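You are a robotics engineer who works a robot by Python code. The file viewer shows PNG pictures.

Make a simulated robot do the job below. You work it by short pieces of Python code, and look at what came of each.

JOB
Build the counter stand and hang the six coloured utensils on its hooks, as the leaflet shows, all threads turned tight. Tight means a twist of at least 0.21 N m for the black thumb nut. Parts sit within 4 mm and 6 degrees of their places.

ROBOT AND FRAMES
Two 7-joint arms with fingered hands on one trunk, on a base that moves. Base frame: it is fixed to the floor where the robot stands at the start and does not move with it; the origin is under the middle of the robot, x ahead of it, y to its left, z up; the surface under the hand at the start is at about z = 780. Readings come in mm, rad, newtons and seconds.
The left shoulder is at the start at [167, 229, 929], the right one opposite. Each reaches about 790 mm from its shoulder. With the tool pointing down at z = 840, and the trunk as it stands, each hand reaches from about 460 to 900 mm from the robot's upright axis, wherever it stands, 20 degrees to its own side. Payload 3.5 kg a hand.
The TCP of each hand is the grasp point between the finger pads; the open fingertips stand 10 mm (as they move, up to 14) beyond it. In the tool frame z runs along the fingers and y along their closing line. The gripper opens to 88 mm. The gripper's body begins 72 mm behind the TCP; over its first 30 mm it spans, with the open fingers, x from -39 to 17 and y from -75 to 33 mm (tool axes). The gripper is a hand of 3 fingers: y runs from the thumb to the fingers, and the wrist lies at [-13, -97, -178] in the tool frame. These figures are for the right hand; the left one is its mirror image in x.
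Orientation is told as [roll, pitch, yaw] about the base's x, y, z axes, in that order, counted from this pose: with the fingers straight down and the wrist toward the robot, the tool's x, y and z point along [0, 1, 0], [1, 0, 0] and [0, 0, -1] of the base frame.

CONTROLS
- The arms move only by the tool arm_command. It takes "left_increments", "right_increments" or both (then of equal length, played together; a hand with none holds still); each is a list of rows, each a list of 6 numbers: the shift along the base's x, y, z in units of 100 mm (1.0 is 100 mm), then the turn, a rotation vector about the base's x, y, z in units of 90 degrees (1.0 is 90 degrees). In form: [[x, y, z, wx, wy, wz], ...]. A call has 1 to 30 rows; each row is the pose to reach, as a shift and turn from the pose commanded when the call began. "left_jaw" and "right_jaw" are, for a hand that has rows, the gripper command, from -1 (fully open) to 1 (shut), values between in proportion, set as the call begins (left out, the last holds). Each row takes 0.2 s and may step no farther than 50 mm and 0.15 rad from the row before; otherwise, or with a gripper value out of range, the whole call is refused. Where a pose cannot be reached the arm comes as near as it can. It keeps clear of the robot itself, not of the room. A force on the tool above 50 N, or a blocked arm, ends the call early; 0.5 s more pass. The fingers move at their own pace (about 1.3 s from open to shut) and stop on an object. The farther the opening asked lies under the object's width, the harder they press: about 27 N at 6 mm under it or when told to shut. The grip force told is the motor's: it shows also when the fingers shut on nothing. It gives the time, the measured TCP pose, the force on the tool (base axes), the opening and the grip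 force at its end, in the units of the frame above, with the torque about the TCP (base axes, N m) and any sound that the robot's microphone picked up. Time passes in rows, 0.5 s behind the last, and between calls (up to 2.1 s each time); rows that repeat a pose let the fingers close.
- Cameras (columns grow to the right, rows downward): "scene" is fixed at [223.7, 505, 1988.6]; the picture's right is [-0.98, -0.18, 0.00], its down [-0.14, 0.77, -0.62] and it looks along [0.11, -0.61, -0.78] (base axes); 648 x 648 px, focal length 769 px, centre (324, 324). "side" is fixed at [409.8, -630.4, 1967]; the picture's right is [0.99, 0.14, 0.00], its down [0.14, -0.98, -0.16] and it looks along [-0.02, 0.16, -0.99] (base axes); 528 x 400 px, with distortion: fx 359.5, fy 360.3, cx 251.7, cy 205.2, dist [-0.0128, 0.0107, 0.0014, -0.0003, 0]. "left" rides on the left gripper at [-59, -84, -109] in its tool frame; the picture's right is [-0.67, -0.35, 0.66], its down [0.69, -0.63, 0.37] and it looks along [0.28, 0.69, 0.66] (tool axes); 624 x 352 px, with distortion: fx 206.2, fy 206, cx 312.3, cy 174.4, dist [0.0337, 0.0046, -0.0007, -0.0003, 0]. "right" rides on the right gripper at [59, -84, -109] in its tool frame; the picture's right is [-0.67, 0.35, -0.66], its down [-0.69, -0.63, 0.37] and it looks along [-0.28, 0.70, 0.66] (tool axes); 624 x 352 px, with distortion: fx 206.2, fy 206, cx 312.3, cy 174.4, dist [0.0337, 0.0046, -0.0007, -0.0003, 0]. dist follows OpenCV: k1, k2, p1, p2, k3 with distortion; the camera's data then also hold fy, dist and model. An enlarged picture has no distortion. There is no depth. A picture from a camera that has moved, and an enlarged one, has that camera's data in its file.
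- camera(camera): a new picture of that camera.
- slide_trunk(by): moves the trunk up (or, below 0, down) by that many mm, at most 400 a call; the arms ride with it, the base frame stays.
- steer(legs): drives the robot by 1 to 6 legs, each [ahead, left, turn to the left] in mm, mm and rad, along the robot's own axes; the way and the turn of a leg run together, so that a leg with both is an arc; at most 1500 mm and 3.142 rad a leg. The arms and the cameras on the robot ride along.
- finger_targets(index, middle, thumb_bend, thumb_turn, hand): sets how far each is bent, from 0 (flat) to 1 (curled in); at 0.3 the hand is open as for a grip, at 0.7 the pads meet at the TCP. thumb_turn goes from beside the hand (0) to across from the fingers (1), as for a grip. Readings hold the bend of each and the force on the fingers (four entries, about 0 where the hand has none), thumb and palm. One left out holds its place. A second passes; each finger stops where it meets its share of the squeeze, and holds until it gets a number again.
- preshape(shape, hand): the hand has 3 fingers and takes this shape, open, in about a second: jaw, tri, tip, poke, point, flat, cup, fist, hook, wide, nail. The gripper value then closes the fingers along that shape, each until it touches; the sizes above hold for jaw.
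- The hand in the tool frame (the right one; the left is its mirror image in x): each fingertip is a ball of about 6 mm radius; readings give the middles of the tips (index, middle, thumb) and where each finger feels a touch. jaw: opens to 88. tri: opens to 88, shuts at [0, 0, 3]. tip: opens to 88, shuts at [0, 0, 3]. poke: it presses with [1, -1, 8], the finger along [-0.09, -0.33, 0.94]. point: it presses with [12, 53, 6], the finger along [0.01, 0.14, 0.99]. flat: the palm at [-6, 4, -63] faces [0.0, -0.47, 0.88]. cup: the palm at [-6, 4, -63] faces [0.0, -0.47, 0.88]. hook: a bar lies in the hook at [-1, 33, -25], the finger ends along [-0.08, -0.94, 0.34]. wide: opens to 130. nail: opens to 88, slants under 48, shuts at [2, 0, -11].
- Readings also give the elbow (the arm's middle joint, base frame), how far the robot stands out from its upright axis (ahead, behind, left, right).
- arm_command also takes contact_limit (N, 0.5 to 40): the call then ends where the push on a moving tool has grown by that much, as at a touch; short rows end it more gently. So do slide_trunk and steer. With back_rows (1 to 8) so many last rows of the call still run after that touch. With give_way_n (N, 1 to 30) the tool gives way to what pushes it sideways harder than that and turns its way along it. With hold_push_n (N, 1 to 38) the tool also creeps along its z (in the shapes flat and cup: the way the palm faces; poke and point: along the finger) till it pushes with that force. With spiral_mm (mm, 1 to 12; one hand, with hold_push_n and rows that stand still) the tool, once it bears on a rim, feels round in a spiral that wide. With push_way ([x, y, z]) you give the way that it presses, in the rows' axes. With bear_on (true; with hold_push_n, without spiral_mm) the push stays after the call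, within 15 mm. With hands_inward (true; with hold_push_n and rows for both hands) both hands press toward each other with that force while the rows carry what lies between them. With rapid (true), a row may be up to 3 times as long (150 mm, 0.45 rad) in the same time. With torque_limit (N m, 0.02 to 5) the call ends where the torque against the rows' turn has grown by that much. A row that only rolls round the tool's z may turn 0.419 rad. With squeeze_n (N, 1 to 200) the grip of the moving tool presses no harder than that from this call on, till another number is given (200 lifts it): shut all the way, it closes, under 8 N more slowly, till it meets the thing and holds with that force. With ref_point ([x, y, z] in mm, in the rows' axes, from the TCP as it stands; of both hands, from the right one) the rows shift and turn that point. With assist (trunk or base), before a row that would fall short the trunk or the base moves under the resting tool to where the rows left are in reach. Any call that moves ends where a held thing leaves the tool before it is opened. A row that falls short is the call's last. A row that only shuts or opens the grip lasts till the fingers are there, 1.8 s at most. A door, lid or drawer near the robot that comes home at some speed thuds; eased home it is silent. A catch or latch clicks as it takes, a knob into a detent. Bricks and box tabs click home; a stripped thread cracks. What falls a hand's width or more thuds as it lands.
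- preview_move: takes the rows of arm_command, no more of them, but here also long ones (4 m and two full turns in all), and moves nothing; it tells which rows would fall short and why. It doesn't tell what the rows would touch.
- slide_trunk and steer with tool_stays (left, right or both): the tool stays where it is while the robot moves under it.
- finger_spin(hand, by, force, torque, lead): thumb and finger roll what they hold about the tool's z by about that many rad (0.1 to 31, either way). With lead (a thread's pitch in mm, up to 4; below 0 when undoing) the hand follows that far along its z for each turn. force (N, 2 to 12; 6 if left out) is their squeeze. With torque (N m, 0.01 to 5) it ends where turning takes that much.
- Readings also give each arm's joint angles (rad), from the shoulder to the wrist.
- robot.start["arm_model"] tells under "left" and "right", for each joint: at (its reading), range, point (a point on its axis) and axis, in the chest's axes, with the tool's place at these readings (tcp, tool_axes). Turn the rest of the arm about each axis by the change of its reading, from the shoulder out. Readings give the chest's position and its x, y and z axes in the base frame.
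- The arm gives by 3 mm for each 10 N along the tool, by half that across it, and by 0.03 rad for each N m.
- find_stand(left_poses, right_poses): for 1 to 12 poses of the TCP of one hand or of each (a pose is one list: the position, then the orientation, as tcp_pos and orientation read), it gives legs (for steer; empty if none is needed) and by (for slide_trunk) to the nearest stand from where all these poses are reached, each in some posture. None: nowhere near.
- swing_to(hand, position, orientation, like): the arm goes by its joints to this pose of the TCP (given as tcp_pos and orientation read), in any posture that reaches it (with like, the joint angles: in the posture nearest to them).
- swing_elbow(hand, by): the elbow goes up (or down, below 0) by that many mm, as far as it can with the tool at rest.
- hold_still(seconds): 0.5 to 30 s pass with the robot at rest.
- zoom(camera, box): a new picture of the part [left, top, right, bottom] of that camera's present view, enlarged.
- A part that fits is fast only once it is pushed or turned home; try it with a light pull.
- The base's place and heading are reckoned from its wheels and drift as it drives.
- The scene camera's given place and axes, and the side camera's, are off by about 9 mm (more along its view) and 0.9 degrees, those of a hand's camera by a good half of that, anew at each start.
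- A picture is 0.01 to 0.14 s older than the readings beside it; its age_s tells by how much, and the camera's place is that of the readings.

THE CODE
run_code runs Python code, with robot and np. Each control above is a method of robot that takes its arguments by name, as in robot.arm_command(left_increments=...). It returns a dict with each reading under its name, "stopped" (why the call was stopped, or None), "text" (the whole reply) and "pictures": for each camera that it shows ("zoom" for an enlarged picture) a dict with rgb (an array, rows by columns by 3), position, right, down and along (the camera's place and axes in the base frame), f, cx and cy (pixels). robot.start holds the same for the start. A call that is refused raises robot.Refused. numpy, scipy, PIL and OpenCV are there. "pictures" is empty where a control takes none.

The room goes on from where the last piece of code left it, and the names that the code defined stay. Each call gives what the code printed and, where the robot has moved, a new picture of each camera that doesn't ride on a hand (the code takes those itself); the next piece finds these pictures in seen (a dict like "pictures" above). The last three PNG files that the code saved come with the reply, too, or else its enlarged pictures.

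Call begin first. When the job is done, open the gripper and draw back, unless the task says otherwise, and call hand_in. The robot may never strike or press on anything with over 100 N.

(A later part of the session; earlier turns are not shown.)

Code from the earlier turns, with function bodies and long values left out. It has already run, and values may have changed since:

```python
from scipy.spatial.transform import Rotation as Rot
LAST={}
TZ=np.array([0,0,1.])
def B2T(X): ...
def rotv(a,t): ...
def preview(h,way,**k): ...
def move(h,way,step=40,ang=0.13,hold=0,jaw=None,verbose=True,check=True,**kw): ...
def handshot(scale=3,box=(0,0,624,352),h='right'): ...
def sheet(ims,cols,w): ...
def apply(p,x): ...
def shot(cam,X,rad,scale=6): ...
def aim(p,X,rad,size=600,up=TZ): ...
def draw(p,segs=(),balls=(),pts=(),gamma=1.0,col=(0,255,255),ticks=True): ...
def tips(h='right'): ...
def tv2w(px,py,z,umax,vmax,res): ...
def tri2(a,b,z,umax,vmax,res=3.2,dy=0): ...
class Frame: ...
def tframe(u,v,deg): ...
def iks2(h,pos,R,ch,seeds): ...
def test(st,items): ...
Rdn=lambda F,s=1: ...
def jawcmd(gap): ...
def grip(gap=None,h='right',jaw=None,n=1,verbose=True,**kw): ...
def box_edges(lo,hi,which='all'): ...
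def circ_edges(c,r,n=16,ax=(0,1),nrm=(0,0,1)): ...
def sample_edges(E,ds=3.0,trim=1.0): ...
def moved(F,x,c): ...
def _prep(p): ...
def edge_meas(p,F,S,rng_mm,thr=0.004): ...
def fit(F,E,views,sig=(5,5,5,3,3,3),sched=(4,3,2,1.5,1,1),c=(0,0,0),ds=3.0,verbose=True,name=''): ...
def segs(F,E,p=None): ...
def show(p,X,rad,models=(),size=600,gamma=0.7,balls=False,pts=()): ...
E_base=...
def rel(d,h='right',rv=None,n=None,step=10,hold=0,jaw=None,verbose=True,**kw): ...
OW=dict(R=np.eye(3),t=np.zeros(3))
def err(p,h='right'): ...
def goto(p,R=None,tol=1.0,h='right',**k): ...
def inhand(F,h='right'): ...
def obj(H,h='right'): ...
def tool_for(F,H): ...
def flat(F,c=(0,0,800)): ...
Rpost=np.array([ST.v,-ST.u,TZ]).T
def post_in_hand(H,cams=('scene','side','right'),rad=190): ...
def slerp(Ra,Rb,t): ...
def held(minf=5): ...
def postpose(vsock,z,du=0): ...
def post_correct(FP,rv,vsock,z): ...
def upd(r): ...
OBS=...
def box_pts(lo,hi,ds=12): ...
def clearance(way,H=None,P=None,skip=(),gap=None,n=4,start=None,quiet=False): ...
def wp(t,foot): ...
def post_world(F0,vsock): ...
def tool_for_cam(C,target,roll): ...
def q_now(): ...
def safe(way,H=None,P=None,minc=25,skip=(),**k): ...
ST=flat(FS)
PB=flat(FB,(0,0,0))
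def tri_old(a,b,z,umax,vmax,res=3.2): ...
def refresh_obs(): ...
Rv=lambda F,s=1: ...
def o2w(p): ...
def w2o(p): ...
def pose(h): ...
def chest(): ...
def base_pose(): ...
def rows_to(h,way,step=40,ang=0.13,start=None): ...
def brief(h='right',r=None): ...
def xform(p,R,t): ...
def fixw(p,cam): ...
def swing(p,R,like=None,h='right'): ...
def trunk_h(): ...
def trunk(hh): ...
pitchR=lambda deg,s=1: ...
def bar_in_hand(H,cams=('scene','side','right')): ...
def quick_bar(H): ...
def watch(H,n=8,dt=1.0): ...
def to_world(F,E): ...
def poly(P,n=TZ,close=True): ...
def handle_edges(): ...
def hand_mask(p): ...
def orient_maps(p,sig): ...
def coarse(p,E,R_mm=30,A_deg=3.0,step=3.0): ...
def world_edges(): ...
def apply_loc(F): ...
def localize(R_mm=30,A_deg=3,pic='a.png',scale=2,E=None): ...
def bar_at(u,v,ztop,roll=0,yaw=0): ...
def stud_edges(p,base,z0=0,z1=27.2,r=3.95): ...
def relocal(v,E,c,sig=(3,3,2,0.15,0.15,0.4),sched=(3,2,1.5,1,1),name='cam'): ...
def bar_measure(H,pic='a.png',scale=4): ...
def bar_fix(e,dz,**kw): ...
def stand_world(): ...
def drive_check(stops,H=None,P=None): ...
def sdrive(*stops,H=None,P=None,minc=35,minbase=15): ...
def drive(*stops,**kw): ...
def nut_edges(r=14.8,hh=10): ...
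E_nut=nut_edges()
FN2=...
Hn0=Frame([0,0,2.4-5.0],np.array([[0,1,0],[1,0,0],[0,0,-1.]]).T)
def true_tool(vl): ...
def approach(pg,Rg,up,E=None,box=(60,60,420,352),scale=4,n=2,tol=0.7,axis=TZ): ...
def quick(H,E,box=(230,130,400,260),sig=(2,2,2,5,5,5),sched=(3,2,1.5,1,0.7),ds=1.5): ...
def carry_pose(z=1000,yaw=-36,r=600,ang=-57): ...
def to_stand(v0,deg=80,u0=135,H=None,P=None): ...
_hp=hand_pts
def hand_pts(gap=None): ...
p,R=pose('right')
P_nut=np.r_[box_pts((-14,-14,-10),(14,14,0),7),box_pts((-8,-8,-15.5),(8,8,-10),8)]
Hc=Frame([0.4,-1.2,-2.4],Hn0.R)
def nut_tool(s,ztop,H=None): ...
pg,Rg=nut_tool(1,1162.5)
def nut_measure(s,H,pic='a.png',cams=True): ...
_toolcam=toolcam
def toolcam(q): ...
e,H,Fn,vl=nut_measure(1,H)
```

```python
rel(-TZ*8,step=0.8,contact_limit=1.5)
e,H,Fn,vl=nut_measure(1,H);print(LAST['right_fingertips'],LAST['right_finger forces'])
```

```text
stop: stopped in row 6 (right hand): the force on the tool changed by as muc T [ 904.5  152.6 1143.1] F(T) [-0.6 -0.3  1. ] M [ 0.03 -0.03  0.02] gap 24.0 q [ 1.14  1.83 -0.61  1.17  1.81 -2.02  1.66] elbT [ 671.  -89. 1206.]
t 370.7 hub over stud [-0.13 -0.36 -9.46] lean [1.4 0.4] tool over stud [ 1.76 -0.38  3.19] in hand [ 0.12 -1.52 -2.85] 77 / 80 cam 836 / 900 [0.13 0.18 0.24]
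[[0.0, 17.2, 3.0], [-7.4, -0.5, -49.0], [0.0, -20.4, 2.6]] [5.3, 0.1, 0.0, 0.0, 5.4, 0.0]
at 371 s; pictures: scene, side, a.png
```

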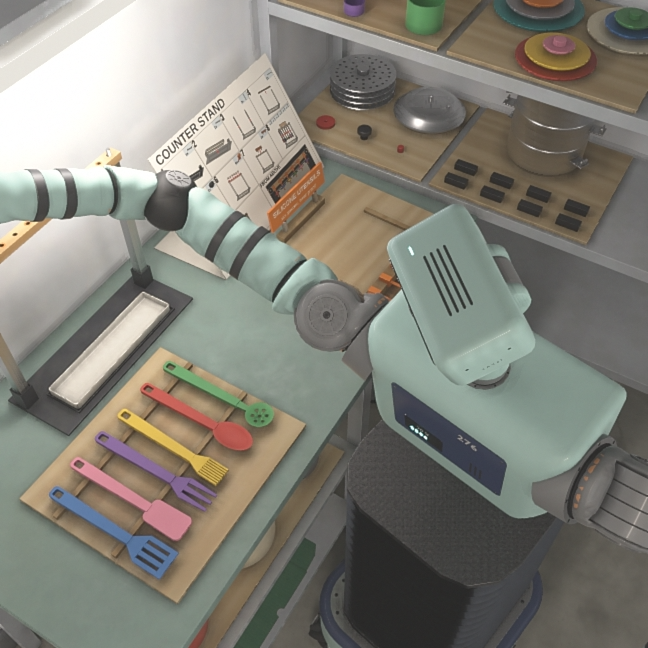

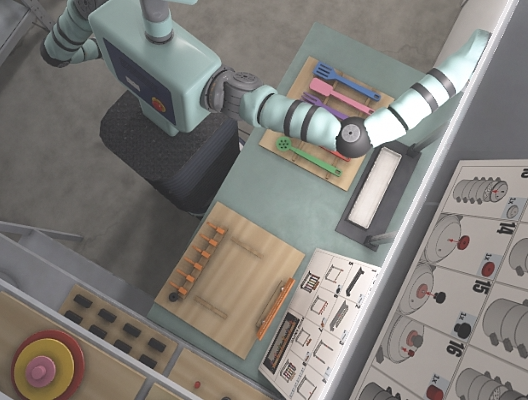

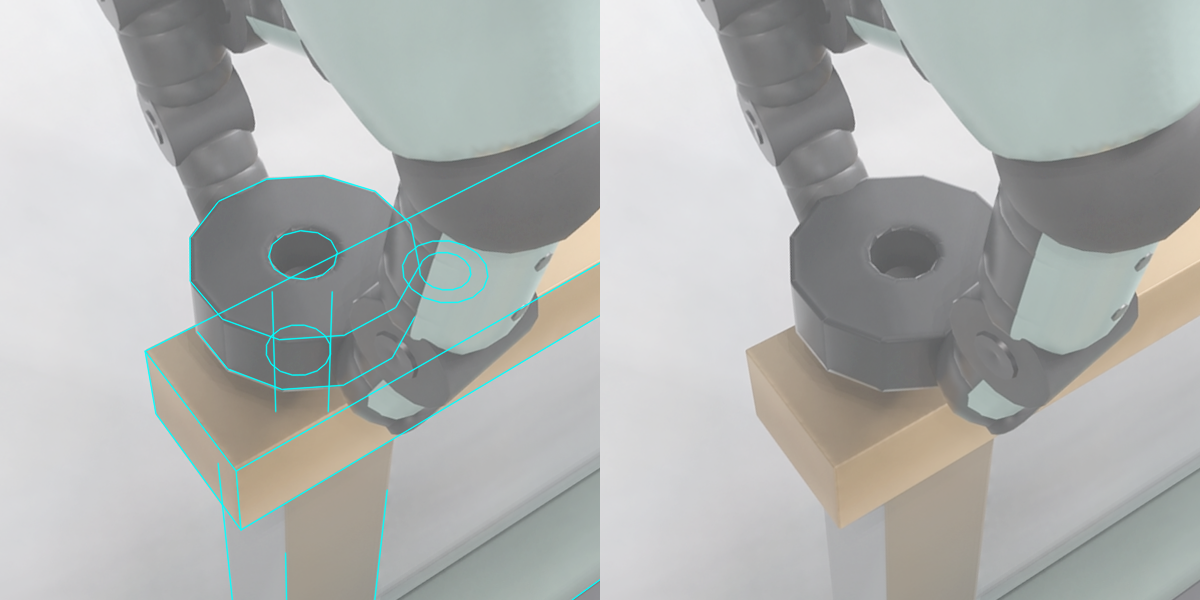

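```python
grip(33,n=3)
rel(ST.R@np.array([-1.7,0.4,0.3]),n=1,hold=1)
def nut_state(s,zt,pic='a.png'):
    vh=hand_mask(fixw(handshot(5,(110,60,400,352)),'right'));m=vh['occl'];c=ST(-0.4,s*171.5,zt-6)
    def occl(pp,X):
        a=X-pp['position'];b=c-pp['position'];return m(pp,X)|(np.linalg.norm(np.cross(a/np.linalg.norm(a,axis=1)[:,None],b),axis=1)<18)
    vh['occl']=occl
    vl=relocal(vh,world_edges(),ST(0,s*171.5,1130),sig=(3,3,3,.2,.2,.4),sched=(4,3,2,1.5,1,1),name=None);vl['occl']=None
    fs=[fit(Frame(ST(-0.4,s*171.5,zt),rotv(TZ,np.radians(a))@ST.R),E_nut,[vl],sig=(.25,.25,3,.5,.5,10),sched=(3,2,1.5,1,0.7),ds=1.5,verbose=False) for a in(-10,0,10)]
    Fn=max(fs,key=lambda f:f.n);pt,Rt=true_tool(vl);o=ST.inv(Fn.O)-[-0.4,s*171.5,0];yaw=(np.degrees(np.arctan2(Fn.u@ST.v,Fn.u@ST.u))+15)%30-15
    te=ST.inv(pt)-[-0.4,s*171.5,o[2]]
    print('t',LAST['time_s'],'nut top',o.round(2),'gap to bar %.2f'%(o[2]-15.6-1125.1),'flat at %.1f'%yaw,Fn.n,'/',Fn.ntot,'tool',te.round(2),'base seen',vl['loc'].x.round(2),vl['loc'].n,'/',vl['loc'].ntot)
    if pic:
        W=Frame(np.zeros(3),np.eye(3));X=ST(0,s*171.5,1135);ims=[show(vl,X,40,[(Fn,E_nut),(W,stand_world())],gamma=0.55),show(vl,X,40,gamma=0.55)]
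        if s<0: ims.append(show(shot('scene',X,45),X,40,[(Fn,E_nut)],gamma=0.55))
        sheet(ims,len(ims),600).save(pic)
    return o[2],yaw,te
zt,yaw,te=nut_state(1,1144.7,pic=None)
r=upd(robot.finger_spin(hand='right',by=6.28,lead=1.25,force=5,torque=0.1));print(r['text'])
zt,yaw,te=nut_state(1,zt-1)
```

```text
gap 32.8 grip 0.1 tips [[0.0, 21.6, 3.0], [-6.5, -3.9, -40.1], [-0.2, -23.6, 1.7]] ff [0.0, 0.1, 0.1, 0.1, 0.1, 0.0] F [-0.2, -0.8, -0.1] None
stop:  T [ 903.   154.3 1141.9] F(T) [-0.2 -0.5 -0.3] M [ 0.03 -0.01 -0.03] gap 32.8 q [ 1.14  1.84 -0.61  1.18  1.81 -2.02  1.66] elbT [ 672.  -89. 1209.]
t 372.9 nut top [  -0.01   -0.02 1144.95] gap to bar 4.25 flat at 6.6 76 / 80 tool [ 1.01  0.37 -2.85] base seen [-0.1   1.24  1.89 -0.04  0.01  0.14] 845 / 910
time_s: 395.4
left_tcp_pos: [-144.3, 205.4, 539.5]
left_orientation: [0.004, 0.001, 1.045]
left_wrist_force: [-0.7, -0.1, -0.2]
left_mean force: [-0.12, 0.01, -0.11]
left_wrist_torque: [0.0, -0.01, 0.0]
left_finger_gap: 87.8
left_grip_force: 0.0
left_shape: jaw
left_bend: [0.3, 0.3, 0.3, 0.97]
left_finger forces: [0.1, 0.0, 0.1, 0.0, 0.1, 0.0]
left_fingertips: [[-4.6, 49.5, 1.9], [8.8, 50.3, 2.8], [-0.2, -50.0, 1.1]]
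left_joint angles: [-0.539, 0.593, -0.162, 1.719, 0.393, -0.318, 0.314]
left_elbow: [-313.9, -54.4, 915.2]
right_tcp_pos: [900.6, -147.6, 1140.7]
right_orientation: [-0.001, 0.004, -0.318]
right_wrist_force: [-1.0, -0.3, 0.2]
right_mean force: [0.12, -0.21, -0.03]
right_wrist_torque: [0.01, -0.01, 0.0]
right_finger_gap: 29.6
right_grip_force: 0.0
right_shape: tip
right_bend: [0.56, 0.94, 0.6, 1.0]
right_finger forces: [0.1, 0.1, 0.1, 0.0, 0.0, 0.0]
right_fingertips: [[6.9, 21.0, 3.1], [-7.0, -1.6, -41.8], [-6.8, -21.6, 3.2]]
right_joint angles: [1.131, 1.84, -0.616, 1.185, 1.815, -2.012, 1.663]
right_elbow: [602.4, -300.7, 1208.3]
trunk travel left (down, up): [-194.0, 260.0]
robot x, y, heading: [87.5, -156.7, 1.048]
stands out: [471.0, 255.0, 461.0, 742.0]
chest position: [98.9, -134.9, 1115.2]
chest axes: [[0.492, 0.8518, -0.18], [-0.8659, 0.5003, 0.0008], [0.0907, 0.1554, 0.9837]]
fingers rolled: 6.283
strokes: 10
t 395.4 nut top [  -0.07   -0.09 1143.26] gap to bar 2.56 flat at -8.3 73 / 80 tool [ 0.66  0.02 -2.44] base seen [ 0.34  0.85  2.35 -0.01  0.04  0.1 ] 814 / 903
at 395 s; pictures: scene, side, a.png
```

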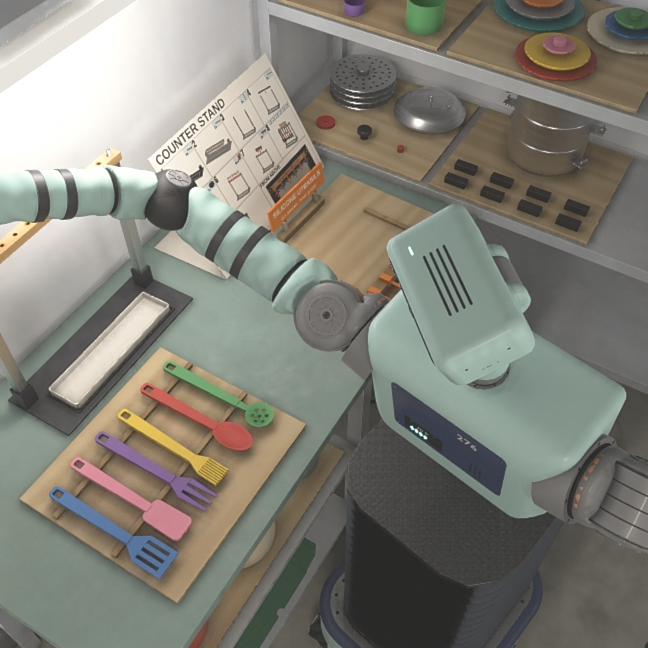

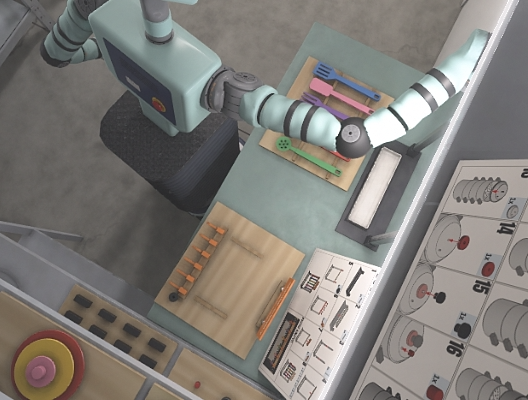

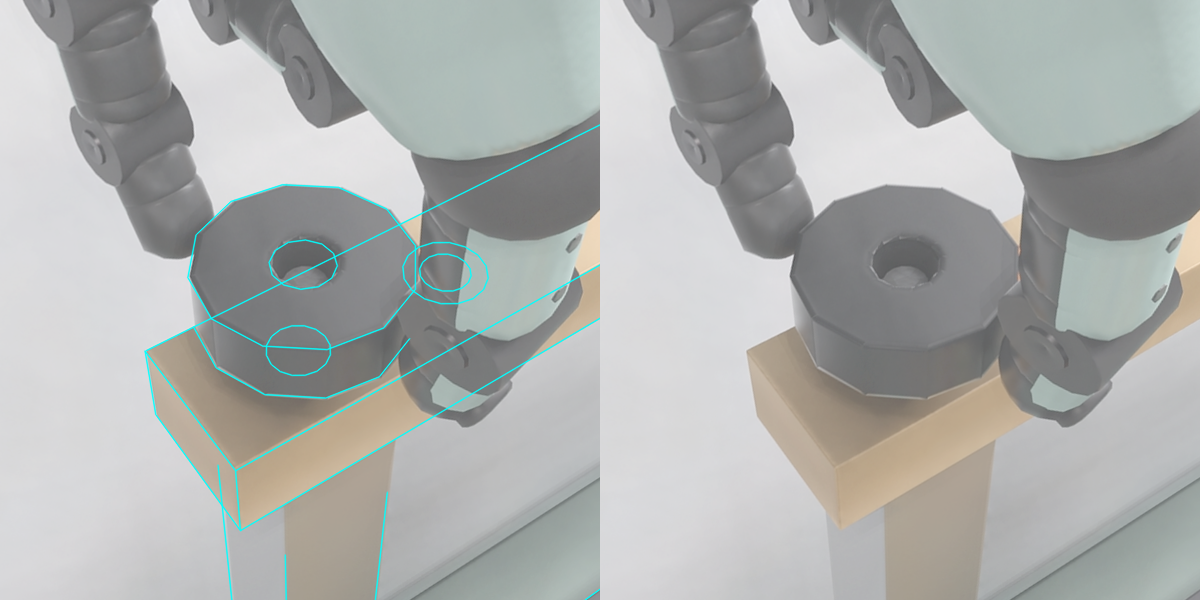

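```python
def spin(**k):
    r=upd(robot.finger_spin(hand='right',**k));print({a:b for a,b in r.items() if not a.startswith(('left_','right_','robot','chest','trunk','stands','text','pictures'))},r['right_wrist_torque'],r['right_finger_gap']);return r
spin(by=12.5,lead=1.5,force=5,torque=0.08)
zt,yaw,te=nut_state(1,zt-2)
```

```text
{'stopped': None, 'time_s': 437.4, 'fingers rolled': 12.497, 'strokes': 20} [0.01, 0.02, 0.01] 27.2
t 437.4 nut top [   0.02    0.04 1139.89] gap to bar -0.81 flat at -4.1 75 / 80 tool [ 0.58  0.06 -1.84] base seen [-0.15  1.51  2.8  -0.    0.12  0.04] 817 / 897
at 437 s; pictures: scene, side, a.png
```

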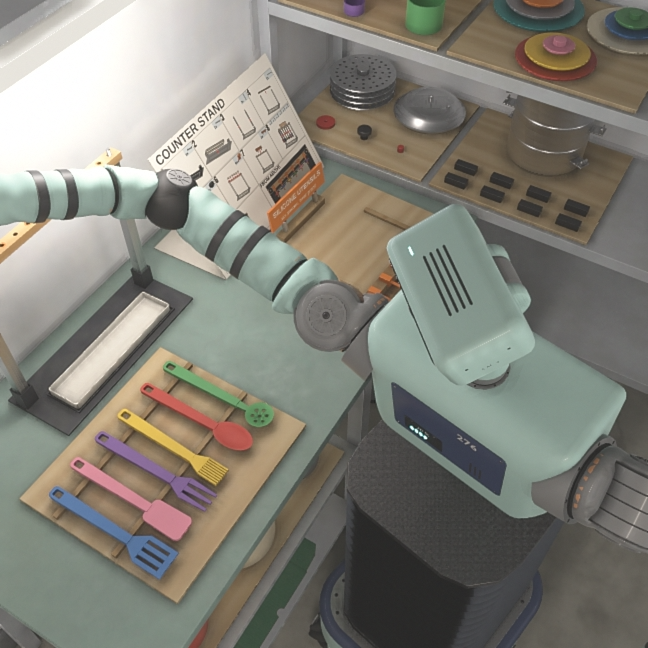

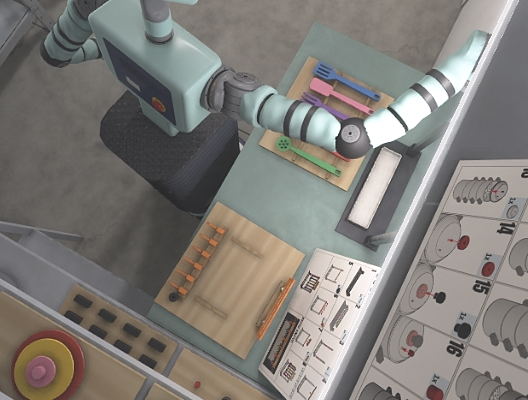

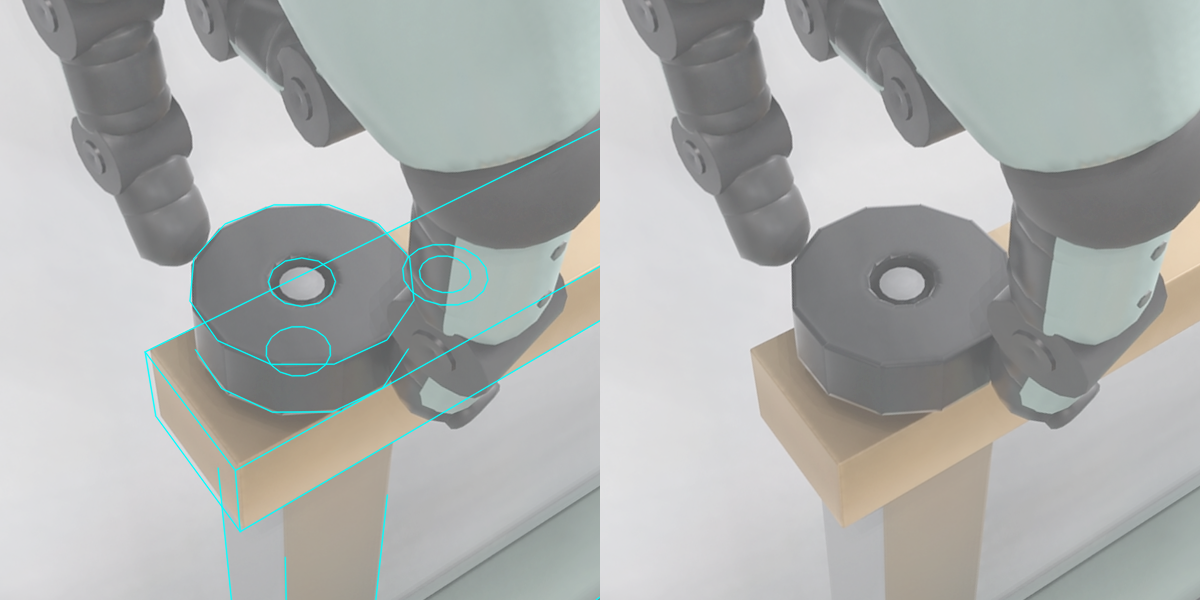

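```python
r=spin(by=4,lead=1.0,force=6,torque=0.08)
zt,yaw,te=nut_state(1,zt)
```

```text
{'stopped': 'the twist at the wrist rose to the torque asked for', 'time_s': 442.5, 'fingers rolled': 0.593, 'strokes': 1} [0.0, 0.03, 0.01] 34.7
t 442.5 nut top [   0.05    0.08 1139.6 ] gap to bar -1.10 flat at 12.1 82 / 83 tool [ 0.85 -0.13 -1.89] base seen [-0.73  1.39  2.95  0.03  0.04  0.04] 820 / 896
at 442 s; pictures: scene, side, a.png
```

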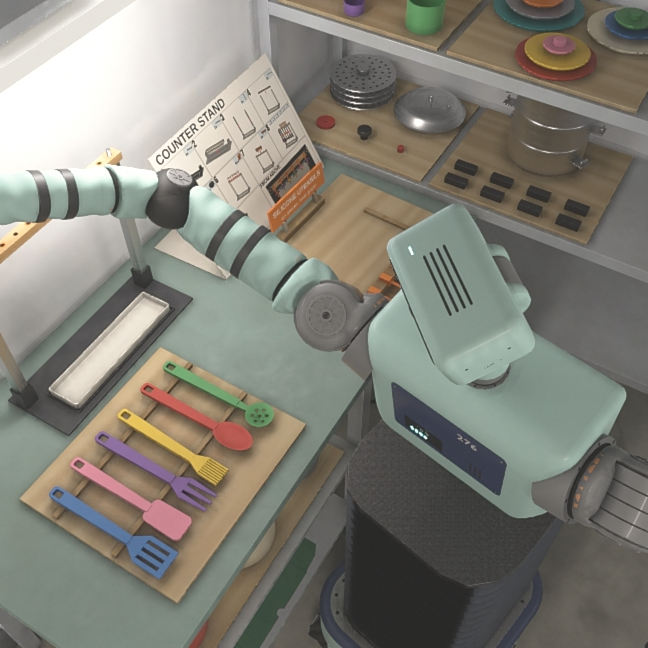

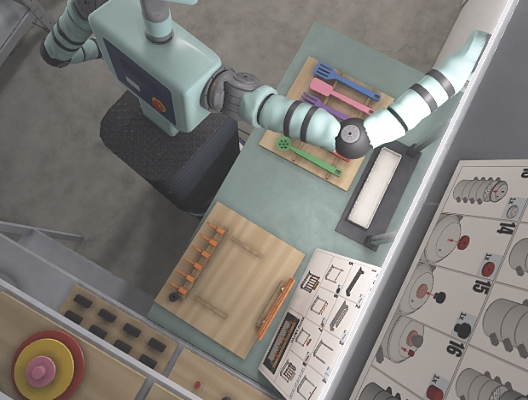

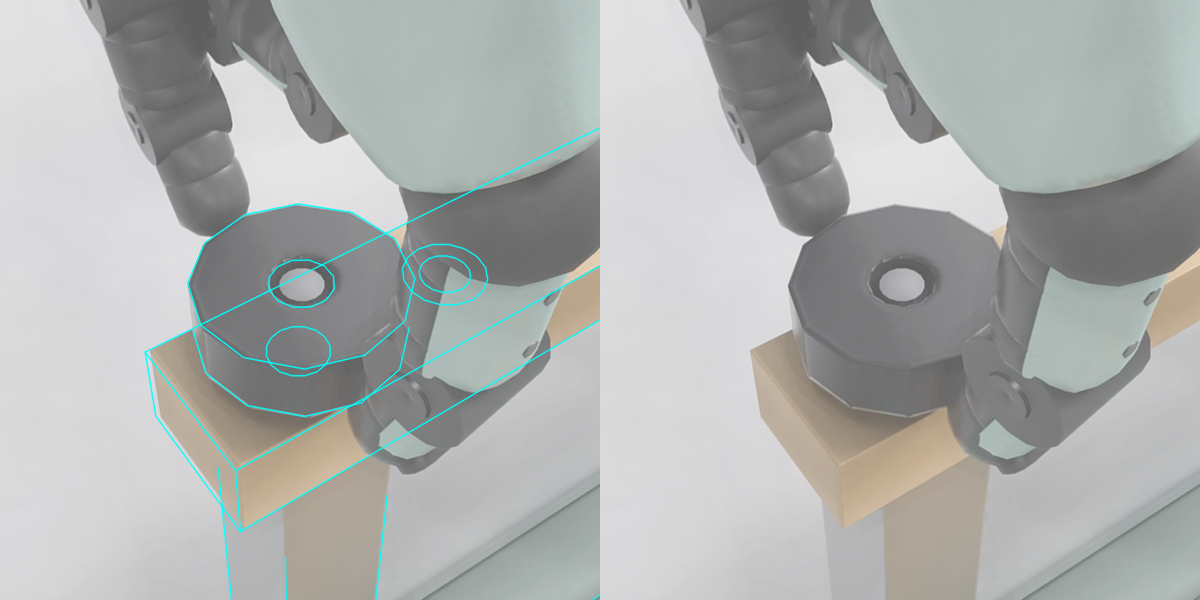

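```python
def Mz(): return LAST['right_wrist_torque'][2]
def mean_torque(n=4):
    ms=[];fs=[]
    for k in range(n):
        upd(robot.hold_still(seconds=0.5));ms.append(Mz());fs.append(LAST['right_mean force'])
    return np.mean(ms),np.std(ms),B2T(OW['R']@np.mean(fs,0))
def tighten(s,yaw,te,target=0.28,sq=20,maxdeg=45):
    grip(38,n=2,verbose=False)
    R=pose('right')[1];y0=np.degrees(np.arctan2(R[:,1]@ST.v,R[:,1]@ST.u));a=yaw if yaw>0 else yaw+30
    rel(ST.R@np.array([-te[0],-te[1],-2.4-te[2]]),rv=TZ*(a-y0),hold=1,verbose=False)
    m0=mean_torque();print('zero',m0)
    grip(jaw=1,n=6,squeeze_n=sq);print('gripped',mean_torque(2))
    tot=0
    while tot<maxdeg:
        st=3 if (tot==0 or m<0.15) else 2
        rel(np.zeros(3),rv=-TZ*st,n=2,hold=1,verbose=False);tot+=st
        m,sd,f=mean_torque(2);m-=m0[0]
        print(tot,'Mz %.3f'%m,'F',f.round(1),LAST['right_fingertips'][0],LAST['right_fingertips'][2],LAST['right_finger forces'][0])
        if m>target-0.02:
            m,sd,f=mean_torque(4);m-=m0[0];print('  mean of 4: %.3f +- %.3f'%(m,sd))
            if m>target-0.015: break
        if np.linalg.norm(f[:2])>5 or LAST['right_finger forces'][0]<4: print('stop: side force or lost grip');break
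    return tot,m
tot,m=tighten(1,yaw,te)
zt,yaw2,te2=nut_state(1,zt)
```

```text
zero (np.float64(0.0025), np.float64(0.010897247358851685), array([-0.1 , -0.02,  0.02]))
gap 22.5 grip 20.1 tips [[0.2, 17.1, 3.0], [-7.8, -2.9, -48.0], [0.2, -19.1, 1.5]] ff [17.6, 0.1, 0.0, 0.0, 17.2, 0.1] F [-0.1, 0.5, 0.1] None
gripped (np.float64(0.02), np.float64(0.01), array([0.35, 0.94, 0.2 ]))
3 Mz 0.048 F [0.1 1.5 0.1] [0.2, 17.1, 3.0] [-0.6, -18.1, 2.3] 17.9
6 Mz 0.103 F [-0.1  1.5  0. ] [0.3, 17.1, 3.3] [-0.6, -18.1, 2.3] 18.8
9 Mz 0.162 F [ 0.4  1.6 -0.1] [1.0, 17.6, 2.9] [-0.1, -18.2, 1.4] 19.5
11 Mz 0.128 F [0.3 0.6 0.1] [1.0, 17.6, 2.9] [-0.1, -18.2, 1.4] 19.2
14 Mz 0.148 F [0.5 0.2 0.1] [1.0, 17.6, 2.9] [-0.1, -18.2, 1.4] 19.0
17 Mz 0.153 F [ 0.7  1.1 -0. ] [1.0, 17.6, 2.9] [-0.1, -18.2, 1.4] 19.3
19 Mz 0.143 F [ 0.6  0.2 -0.1] [1.0, 17.6, 2.9] [0.6, -18.1, 2.1] 19.2
22 Mz 0.177 F [ 0.5 -0.1  0.1] [1.0, 17.6, 2.9] [0.6, -18.1, 2.1] 19.4
24 Mz 0.177 F [0.7 0.1 0.1] [1.0, 17.6, 2.9] [0.6, -18.1, 2.1] 19.3
26 Mz 0.168 F [1.1 0.3 0. ] [1.0, 17.6, 2.9] [0.6, -18.1, 2.1] 19.7
28 Mz 0.188 F [ 0.8 -0.1  0.1] [1.0, 17.6, 2.9] [0.1, -17.4, 2.8] 19.8
30 Mz 0.193 F [0.7 0.5 0.5] [1.0, 17.6, 2.9] [0.1, -17.4, 2.8] 19.9
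32 Mz 0.103 F [0.3 3.5 0.1] [1.0, 15.6, 2.7] [4.7, -17.2, 1.7] 17.2
35 Mz 0.103 F [0.2 4.3 0. ] [0.2, 16.9, 3.1] [2.2, -17.6, 1.8] 18.1
38 Mz 0.073 F [0.3 5.4 0.2] [1.2, 15.9, 2.4] [1.2, -18.0, 1.4] 18.0
stop: side force or lost grip
t 475.0 nut top [  -0.02   -0.01 1138.79] gap to bar -1.91 flat at 10.9 73 / 84 tool [ 2.83  2.9  -3.02] base seen [-2.02  2.09  2.98  0.16 -0.62  0.18] 1215 / 1525
at 475 s; pictures: scene, side, a.png
```

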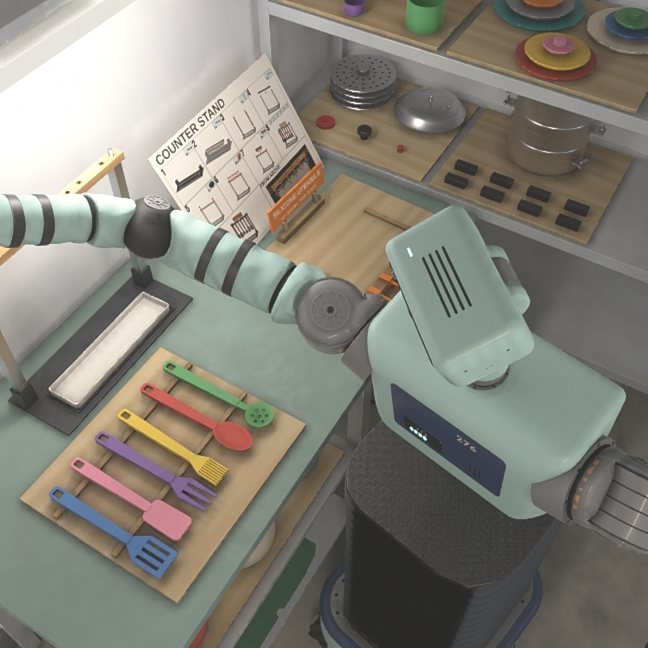

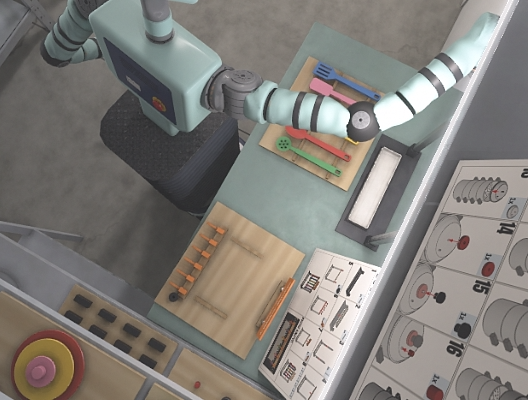

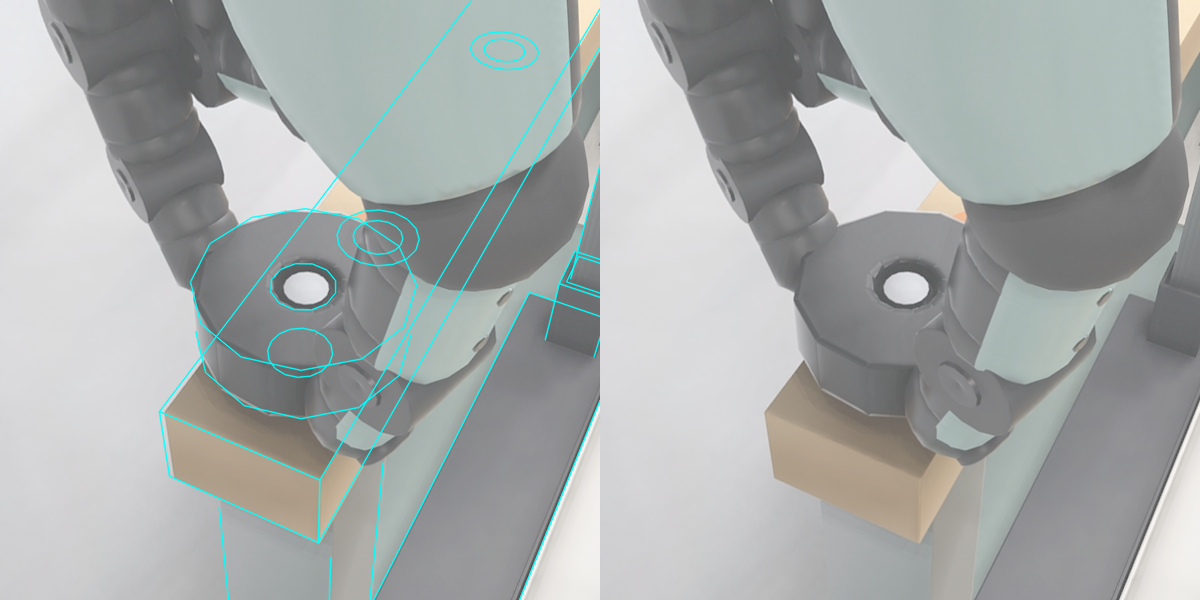

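```python
grip(38,n=3,squeeze_n=20)
R=pose('right')[1];y0=np.degrees(np.arctan2(R[:,1]@ST.v,R[:,1]@ST.u));print(y0)
rel(np.zeros(3),rv=TZ*(10-y0),hold=1)
zt,yaw,te=nut_state(1,1139.5)
vs=[shot(c,ST(-30,0,850),260,4) for c in('scene','side')]
FS=fit(ST,E_base,vs,c=(0,0,800),name='base')
for s in(1,-1): Fp=fit(Frame(ST(-0.4,s*171.5,792),Rpost),box_edges((-9.9,-9.9,45),(9.9,9.9,300),'nobottom')[-4:],vs,c=(0,0,20),sig=(1,1,.01,2,2,2),verbose=False);print(s,ST.inv(Fp(0,0,0)).round(1),ST.inv(Fp(0,0,318)).round(1),Fp.x.round(2))
```

```text
gap 39.4 grip 0.1 tips [[-0.3, 25.2, 3.5], [-6.7, -3.1, -40.4], [0.2, -26.4, 1.8]] ff [0.0, 0.1, 0.0, 0.0, 0.1, 0.1] F [1.0, 1.0, -0.6] None
-25.91852123337544
stop:  T [ 901.7  152.2 1137.5] F(T) [ 1.1 -0.9  0.5] M [ 0.01  0.01 -0.01] gap 39.4 q [ 1.02  1.92 -0.6   1.22  1.87 -1.8   1.43] elbT [ 666. -112. 1218.]
t 479.1 nut top [   0.      0.05 1139.38] gap to bar -1.32 flat at -5.1 76 / 80 tool [ 1.37  0.86 -2.42] base seen [-1.91  1.99  1.63 -0.1  -0.22  0.09] 699 / 757
base fit x [-0.01  0.35  0.37 -0.15 -0.22 -0.04] sd [0.07 0.07 0.13 0.05 0.07 0.03] inliers 900 / 1069 [558, 511]
1 [ -0.2 171.6 792. ] [  -2.1  171.7 1110. ] [ 0.12 -0.04  0.   -0.34  0.01 -0.69]
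-1 [  -0.1 -171.5  792. ] [  -0.1 -171.6 1110. ] [-0.   -0.34  0.   -0.01 -0.03  0.05]
at 479 s; pictures: scene, side, a.png
```

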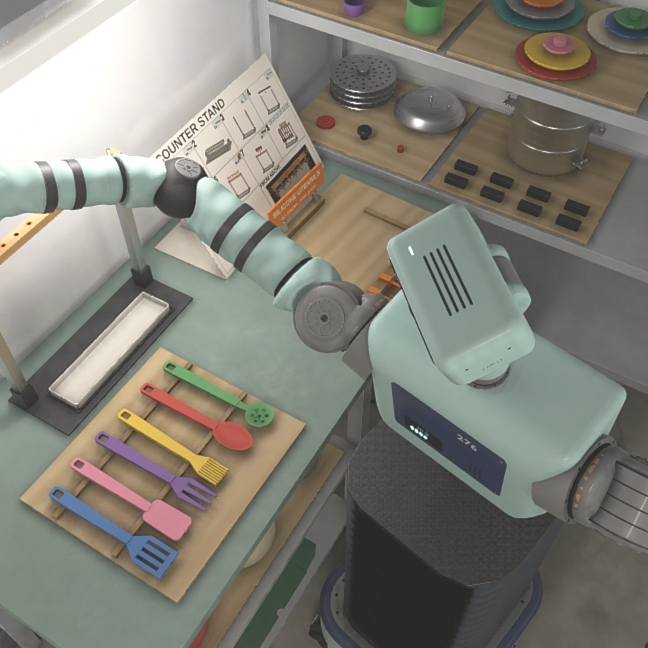

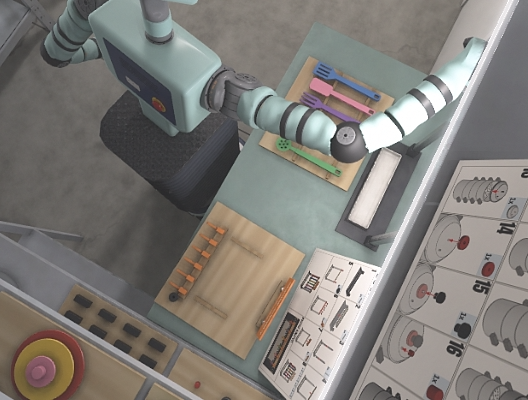

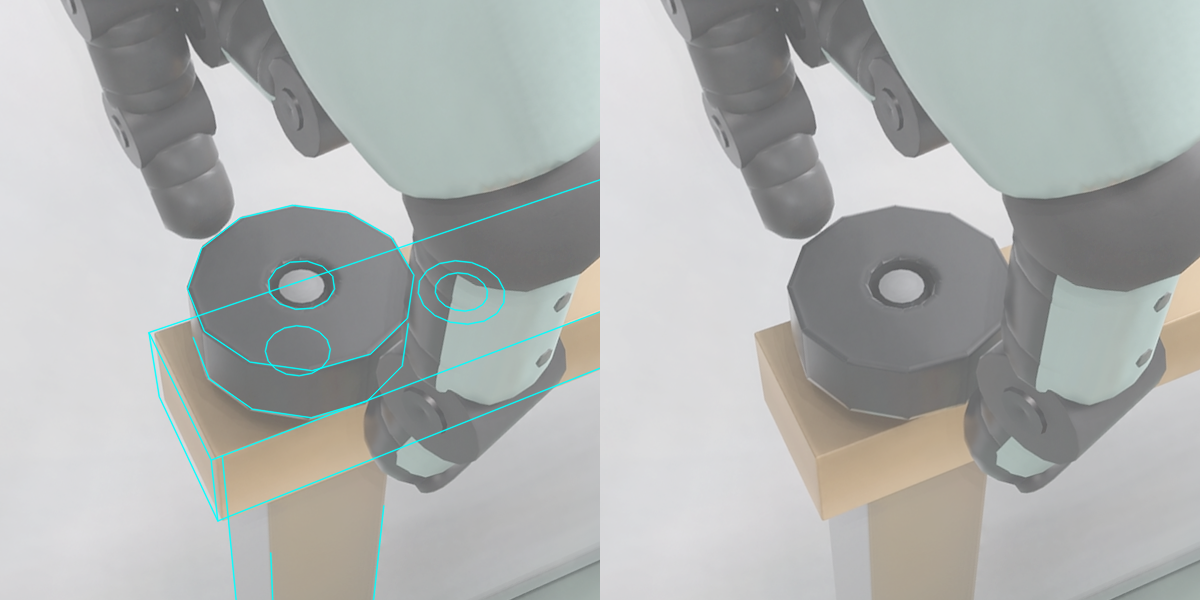

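```python
def twist(s,yaw,te,deg=24,lim=0.29,sq=40):
    R=pose('right')[1];y0=np.degrees(np.arctan2(R[:,1]@ST.v,R[:,1]@ST.u));a=yaw if yaw>0 else yaw+30
    rel(ST.R@np.array([-te[0],-te[1],-2.4-te[2]]),rv=TZ*(a-y0),hold=1,verbose=False)
    grip(jaw=1,n=5,squeeze_n=sq);print('before',LAST['right_wrist_torque'])
    r=rel(np.zeros(3),rv=-TZ*deg,n=int(deg/2),torque_limit=lim)
    R=pose('right')[1];print('turned %.1f'%(a-np.degrees(np.arctan2(R[:,1]@ST.v,R[:,1]@ST.u))),r['stopped'],'Mz',Mz(),LAST['right_fingertips'],LAST['right_finger forces'])
    print('mean',mean_torque(3))
    grip(39,n=3,verbose=False)
    rel(np.zeros(3),rv=TZ*(5-np.degrees(np.arctan2(R[:,1]@ST.v,R[:,1]@ST.u))),hold=1,verbose=False)
twist(1,yaw,te)
zt,yaw,te=nut_state(1,1139.4)
```

```text
gap 22.3 grip 27.3 tips [[1.4, 18.1, 3.2], [-7.1, -2.9, -47.7], [0.3, -15.8, 1.7]] ff [24.7, 0.0, 0.1, 0.1, 24.7, 0.0] F [0.5, -0.4, 0.2] None
before [0.03, -0.02, -0.02]
stop:  T [ 900.1  151.3 1138.1] F(T) [ 1.2 -0.   0.3] M [ 0.   -0.04  0.29] gap 21.1 q [ 1.04  1.87 -0.56  1.22  1.83 -1.97  1.65] elbT [ 670.  -99. 1210.]
turned 23.6 None Mz 0.29 [[1.4, 18.1, 3.2], [-6.7, -1.5, -49.8], [-0.4, -16.5, 1.9]] [26.8, 0.1, 0.0, 0.0, 26.2, 0.1]
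mean (np.float64(0.28), np.float64(0.021602468994692862), array([ 1.18, -0.24, -0.02]))
t 491.4 nut top [   0.01    0.01 1140.02] gap to bar -0.68 flat at 14.6 83 / 84 tool [-1.3  -1.38 -3.  ] base seen [ 0.66  2.4   2.11 -0.08 -0.12  0.03] 741 / 824
at 491 s; pictures: scene, side, a.png
```

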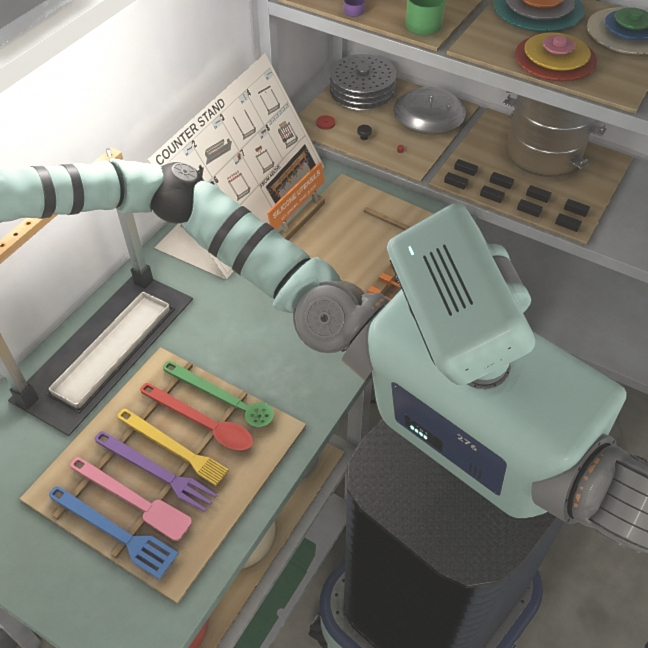

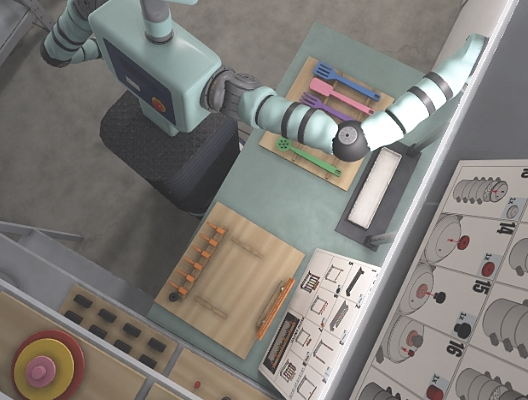

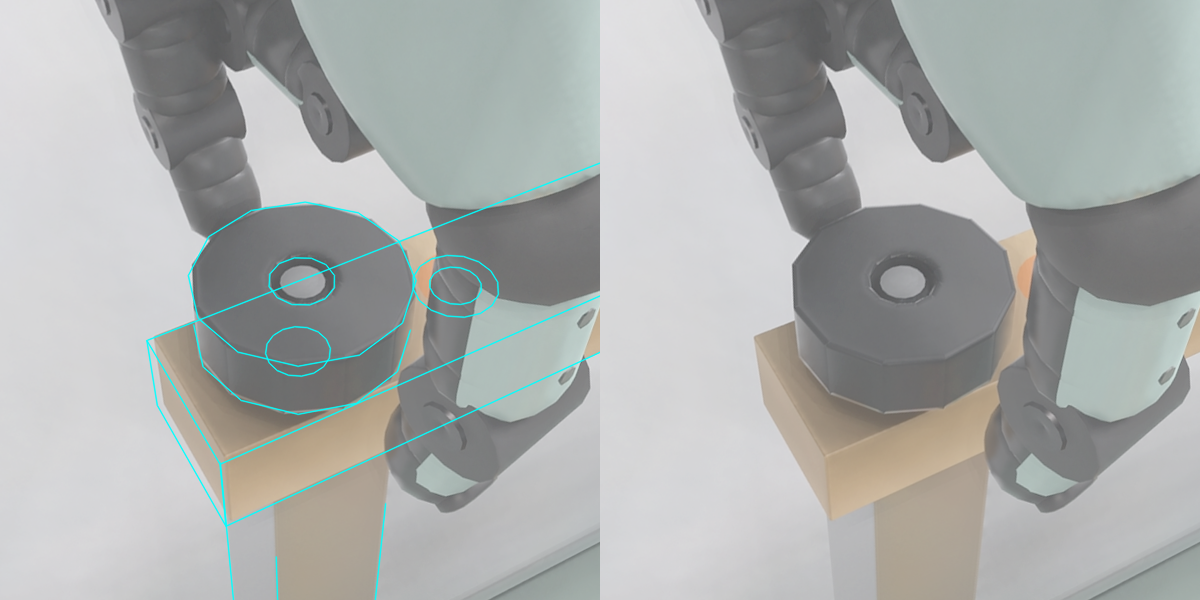

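```python
OBS['postL']=(ST,(-15,156,780),(15,187,1141))
FBar=Frame(ST(-0.2,-0.3,1125.1),ST.R)
rel(TZ*28,step=10)
safe([(ST(-130,140,1160),None),carry_pose()],minc=12,hold=1)
def to_parts(st=(-100,-150,30)):
    sdrive(st);localize(R_mm=27,A_deg=2.5)
to_parts()
FN2=Frame(FN2.O,flat(FN2,(0,0,0)).R);pg,Rg=tool_for(FN2,Hn0)
OBS['hooks']=(PB,(-196,-118,790),(-128,118,825));OBS['rail']=(PB,(-152,-129,790),(-128,130,813.5))
clearance([(pg+TZ*80,Rg),(pg+TZ*25,Rg),(pg,Rg)],skip=('nut2','board'),gap=38)
```

```text
stop:  T [ 899.9  152.1 1165.1] F(T) [-0.5  0.2 -0.3] M [ 0.01  0.04 -0.01] gap 39.8 q [ 1.14  1.82 -0.5   1.15  1.81 -2.08  1.57] elbT [ 673.  -87. 1209.]
stop:  T [ 694.1  105.3 1000.4] F(T) [-0.6 -0.7  0.4] M [ 0.02 -0.    0.  ] gap 39.3 q [ 1.36  2.47 -1.39  2.35  1.6  -1.01  1.36] elbT [ 597. -248. 1255.]
drive clearance [('base/table', 18), ('rack', 99), ('postL', 154), ('top', 162)]
drive None [-102.6 -153.1   27.9] [370.0, 248.0, 461.0, 549.0]
localize: peak 2.4, inliers 868/1240, dz 0.0, sd [0.08 0.06 0.02] hand moved by [2.  0.7 0. ] turn -0.02 base [-100.4 -152.2   29.5]
clearance [('hooks', (4.8, 'hand7', np.float64(3.0))), ('table', (11.9, 'hand0', np.float64(3.0))), ('rail', (22.2, 'hand0', np.float64(2.5))), ('rack', (61.0, 'hand5', np.float64(3.0)))]
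at 499 s; pictures: scene, side, a.png
```

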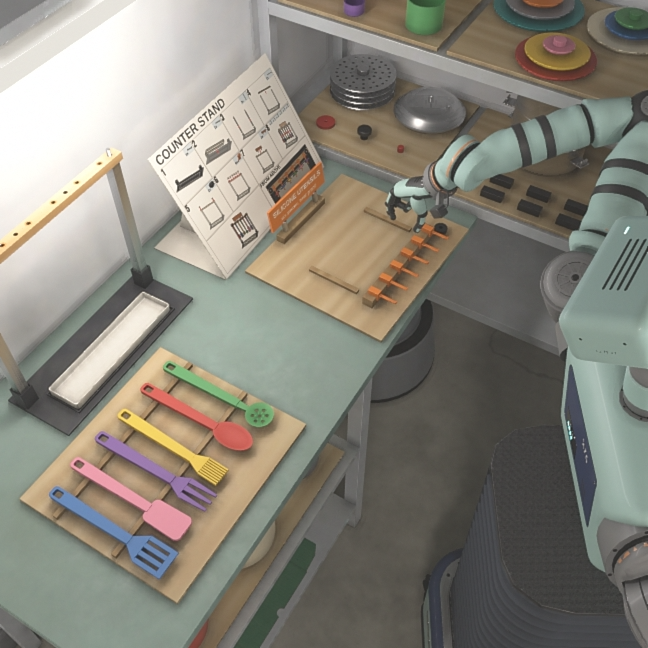

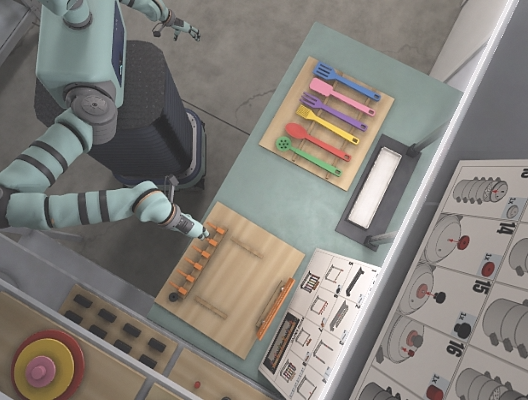

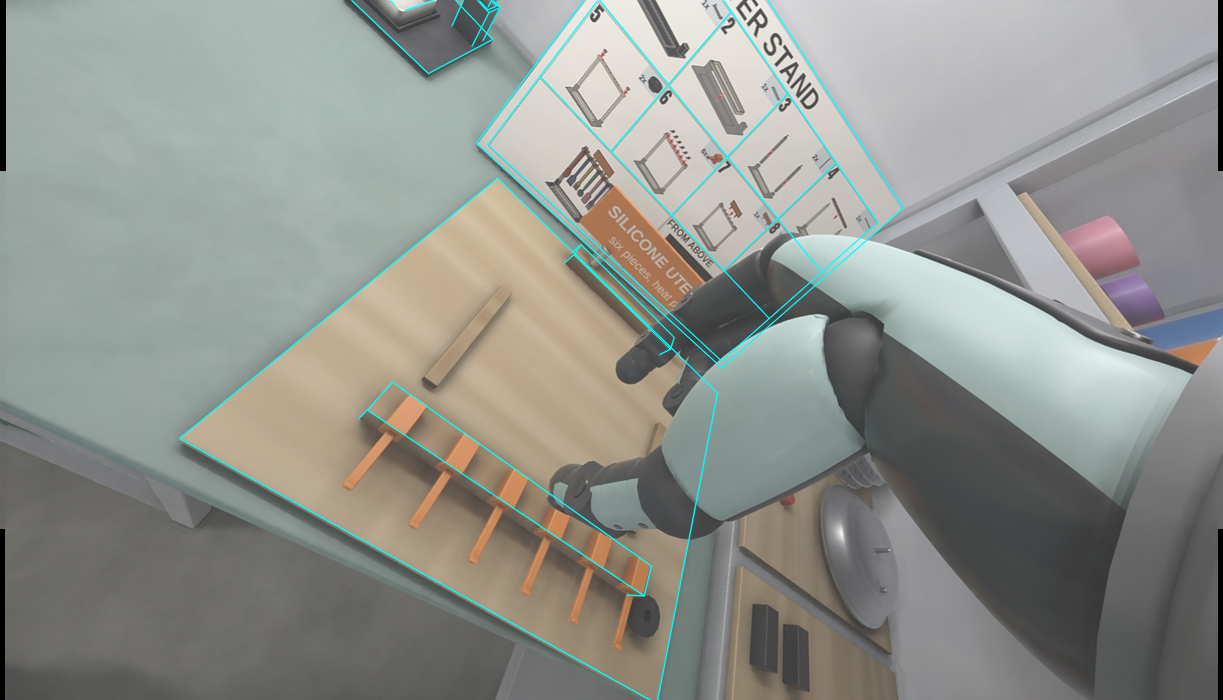

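```python
safe([(pg+TZ*90,Rg)],minc=20,jaw=jawcmd(39))
d,vl=approach(pg,Rg,26,E=world_edges()+to_world(FN2,E_nut))
rel(d-TZ*26,step=5,contact_limit=2.5)
grip(jaw=1,n=8,squeeze_n=6)
rel(TZ*40,step=8,hold=2);OBS.pop('nut2')
H,z=quick(Hn0,E_nut);print(H.O,Rot.from_matrix(H.R@Hn0.R.T).as_rotvec(degrees=True),H.n,H.ntot)
q=aim(z,H.O,30,600,up=-TZ);draw(q,segs=segs(H,E_nut,q),gamma=0.5).save('a.png')
```

```text
stop:  T [ 438.4 -647.4  891.7] F(T) [-0.7 -0.1  0.8] M [-0.    0.01 -0.01] gap 39.3 q [ 1.33  2.41 -1.96  1.88  1.25 -0.59  1.46] elbT [ 119. -591. 1244.]
goto err T [-0.1 -0.3 -1.1] rot [ 0.3   0.07 -0.02] F [-0.1, 0.4, -0.4] q [ 1.48  2.27 -2.25  1.81  0.89 -0.51  1.78] None
  approach err T [ 0.57 -0.74 -1.88] rot [0.26 0.05 0.03] 197 210 [0.15 0.32 0.33]
  approach err T [ 0.06 -0.72  0.47] rot [0.17 0.   0.02] 202 214 [0.14 0.32 0.34]
  approach err T [-0.38  0.53  0.73] rot [ 0.23 -0.04  0.03] 200 213 [0.14 0.32 0.34]
stop:  T [ 438.  -647.5  803.3] F(T) [-0.3 -0.2 -0.9] M [0.01 0.03 0.03] gap 39.3 q [ 1.45  2.18 -2.33  1.78  0.66 -0.45  2.05] elbT [ 179. -589. 1213.]
gap 24.5 grip 5.9 tips [[-0.6, 18.5, 4.4], [-6.9, -1.8, -50.0], [-0.5, -18.3, 1.8]] ff [5.4, 0.1, 0.1, 0.1, 5.0, 0.0] F [-0.2, 0.3, 0.6] None
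stop:  T [ 439.4 -645.7  843.4] F(T) [ 0.5 -0.4  0.2] M [ 0.02  0.01 -0.01] gap 24.5 q [ 1.28  2.27 -2.08  1.84  0.92 -0.48  1.8 ] elbT [ 159. -587. 1236.]
[ 0.4  -0.24 -2.66] [ 1.86 -0.17 -0.31] 76 80
at 510 s; pictures: scene, side, a.png
```

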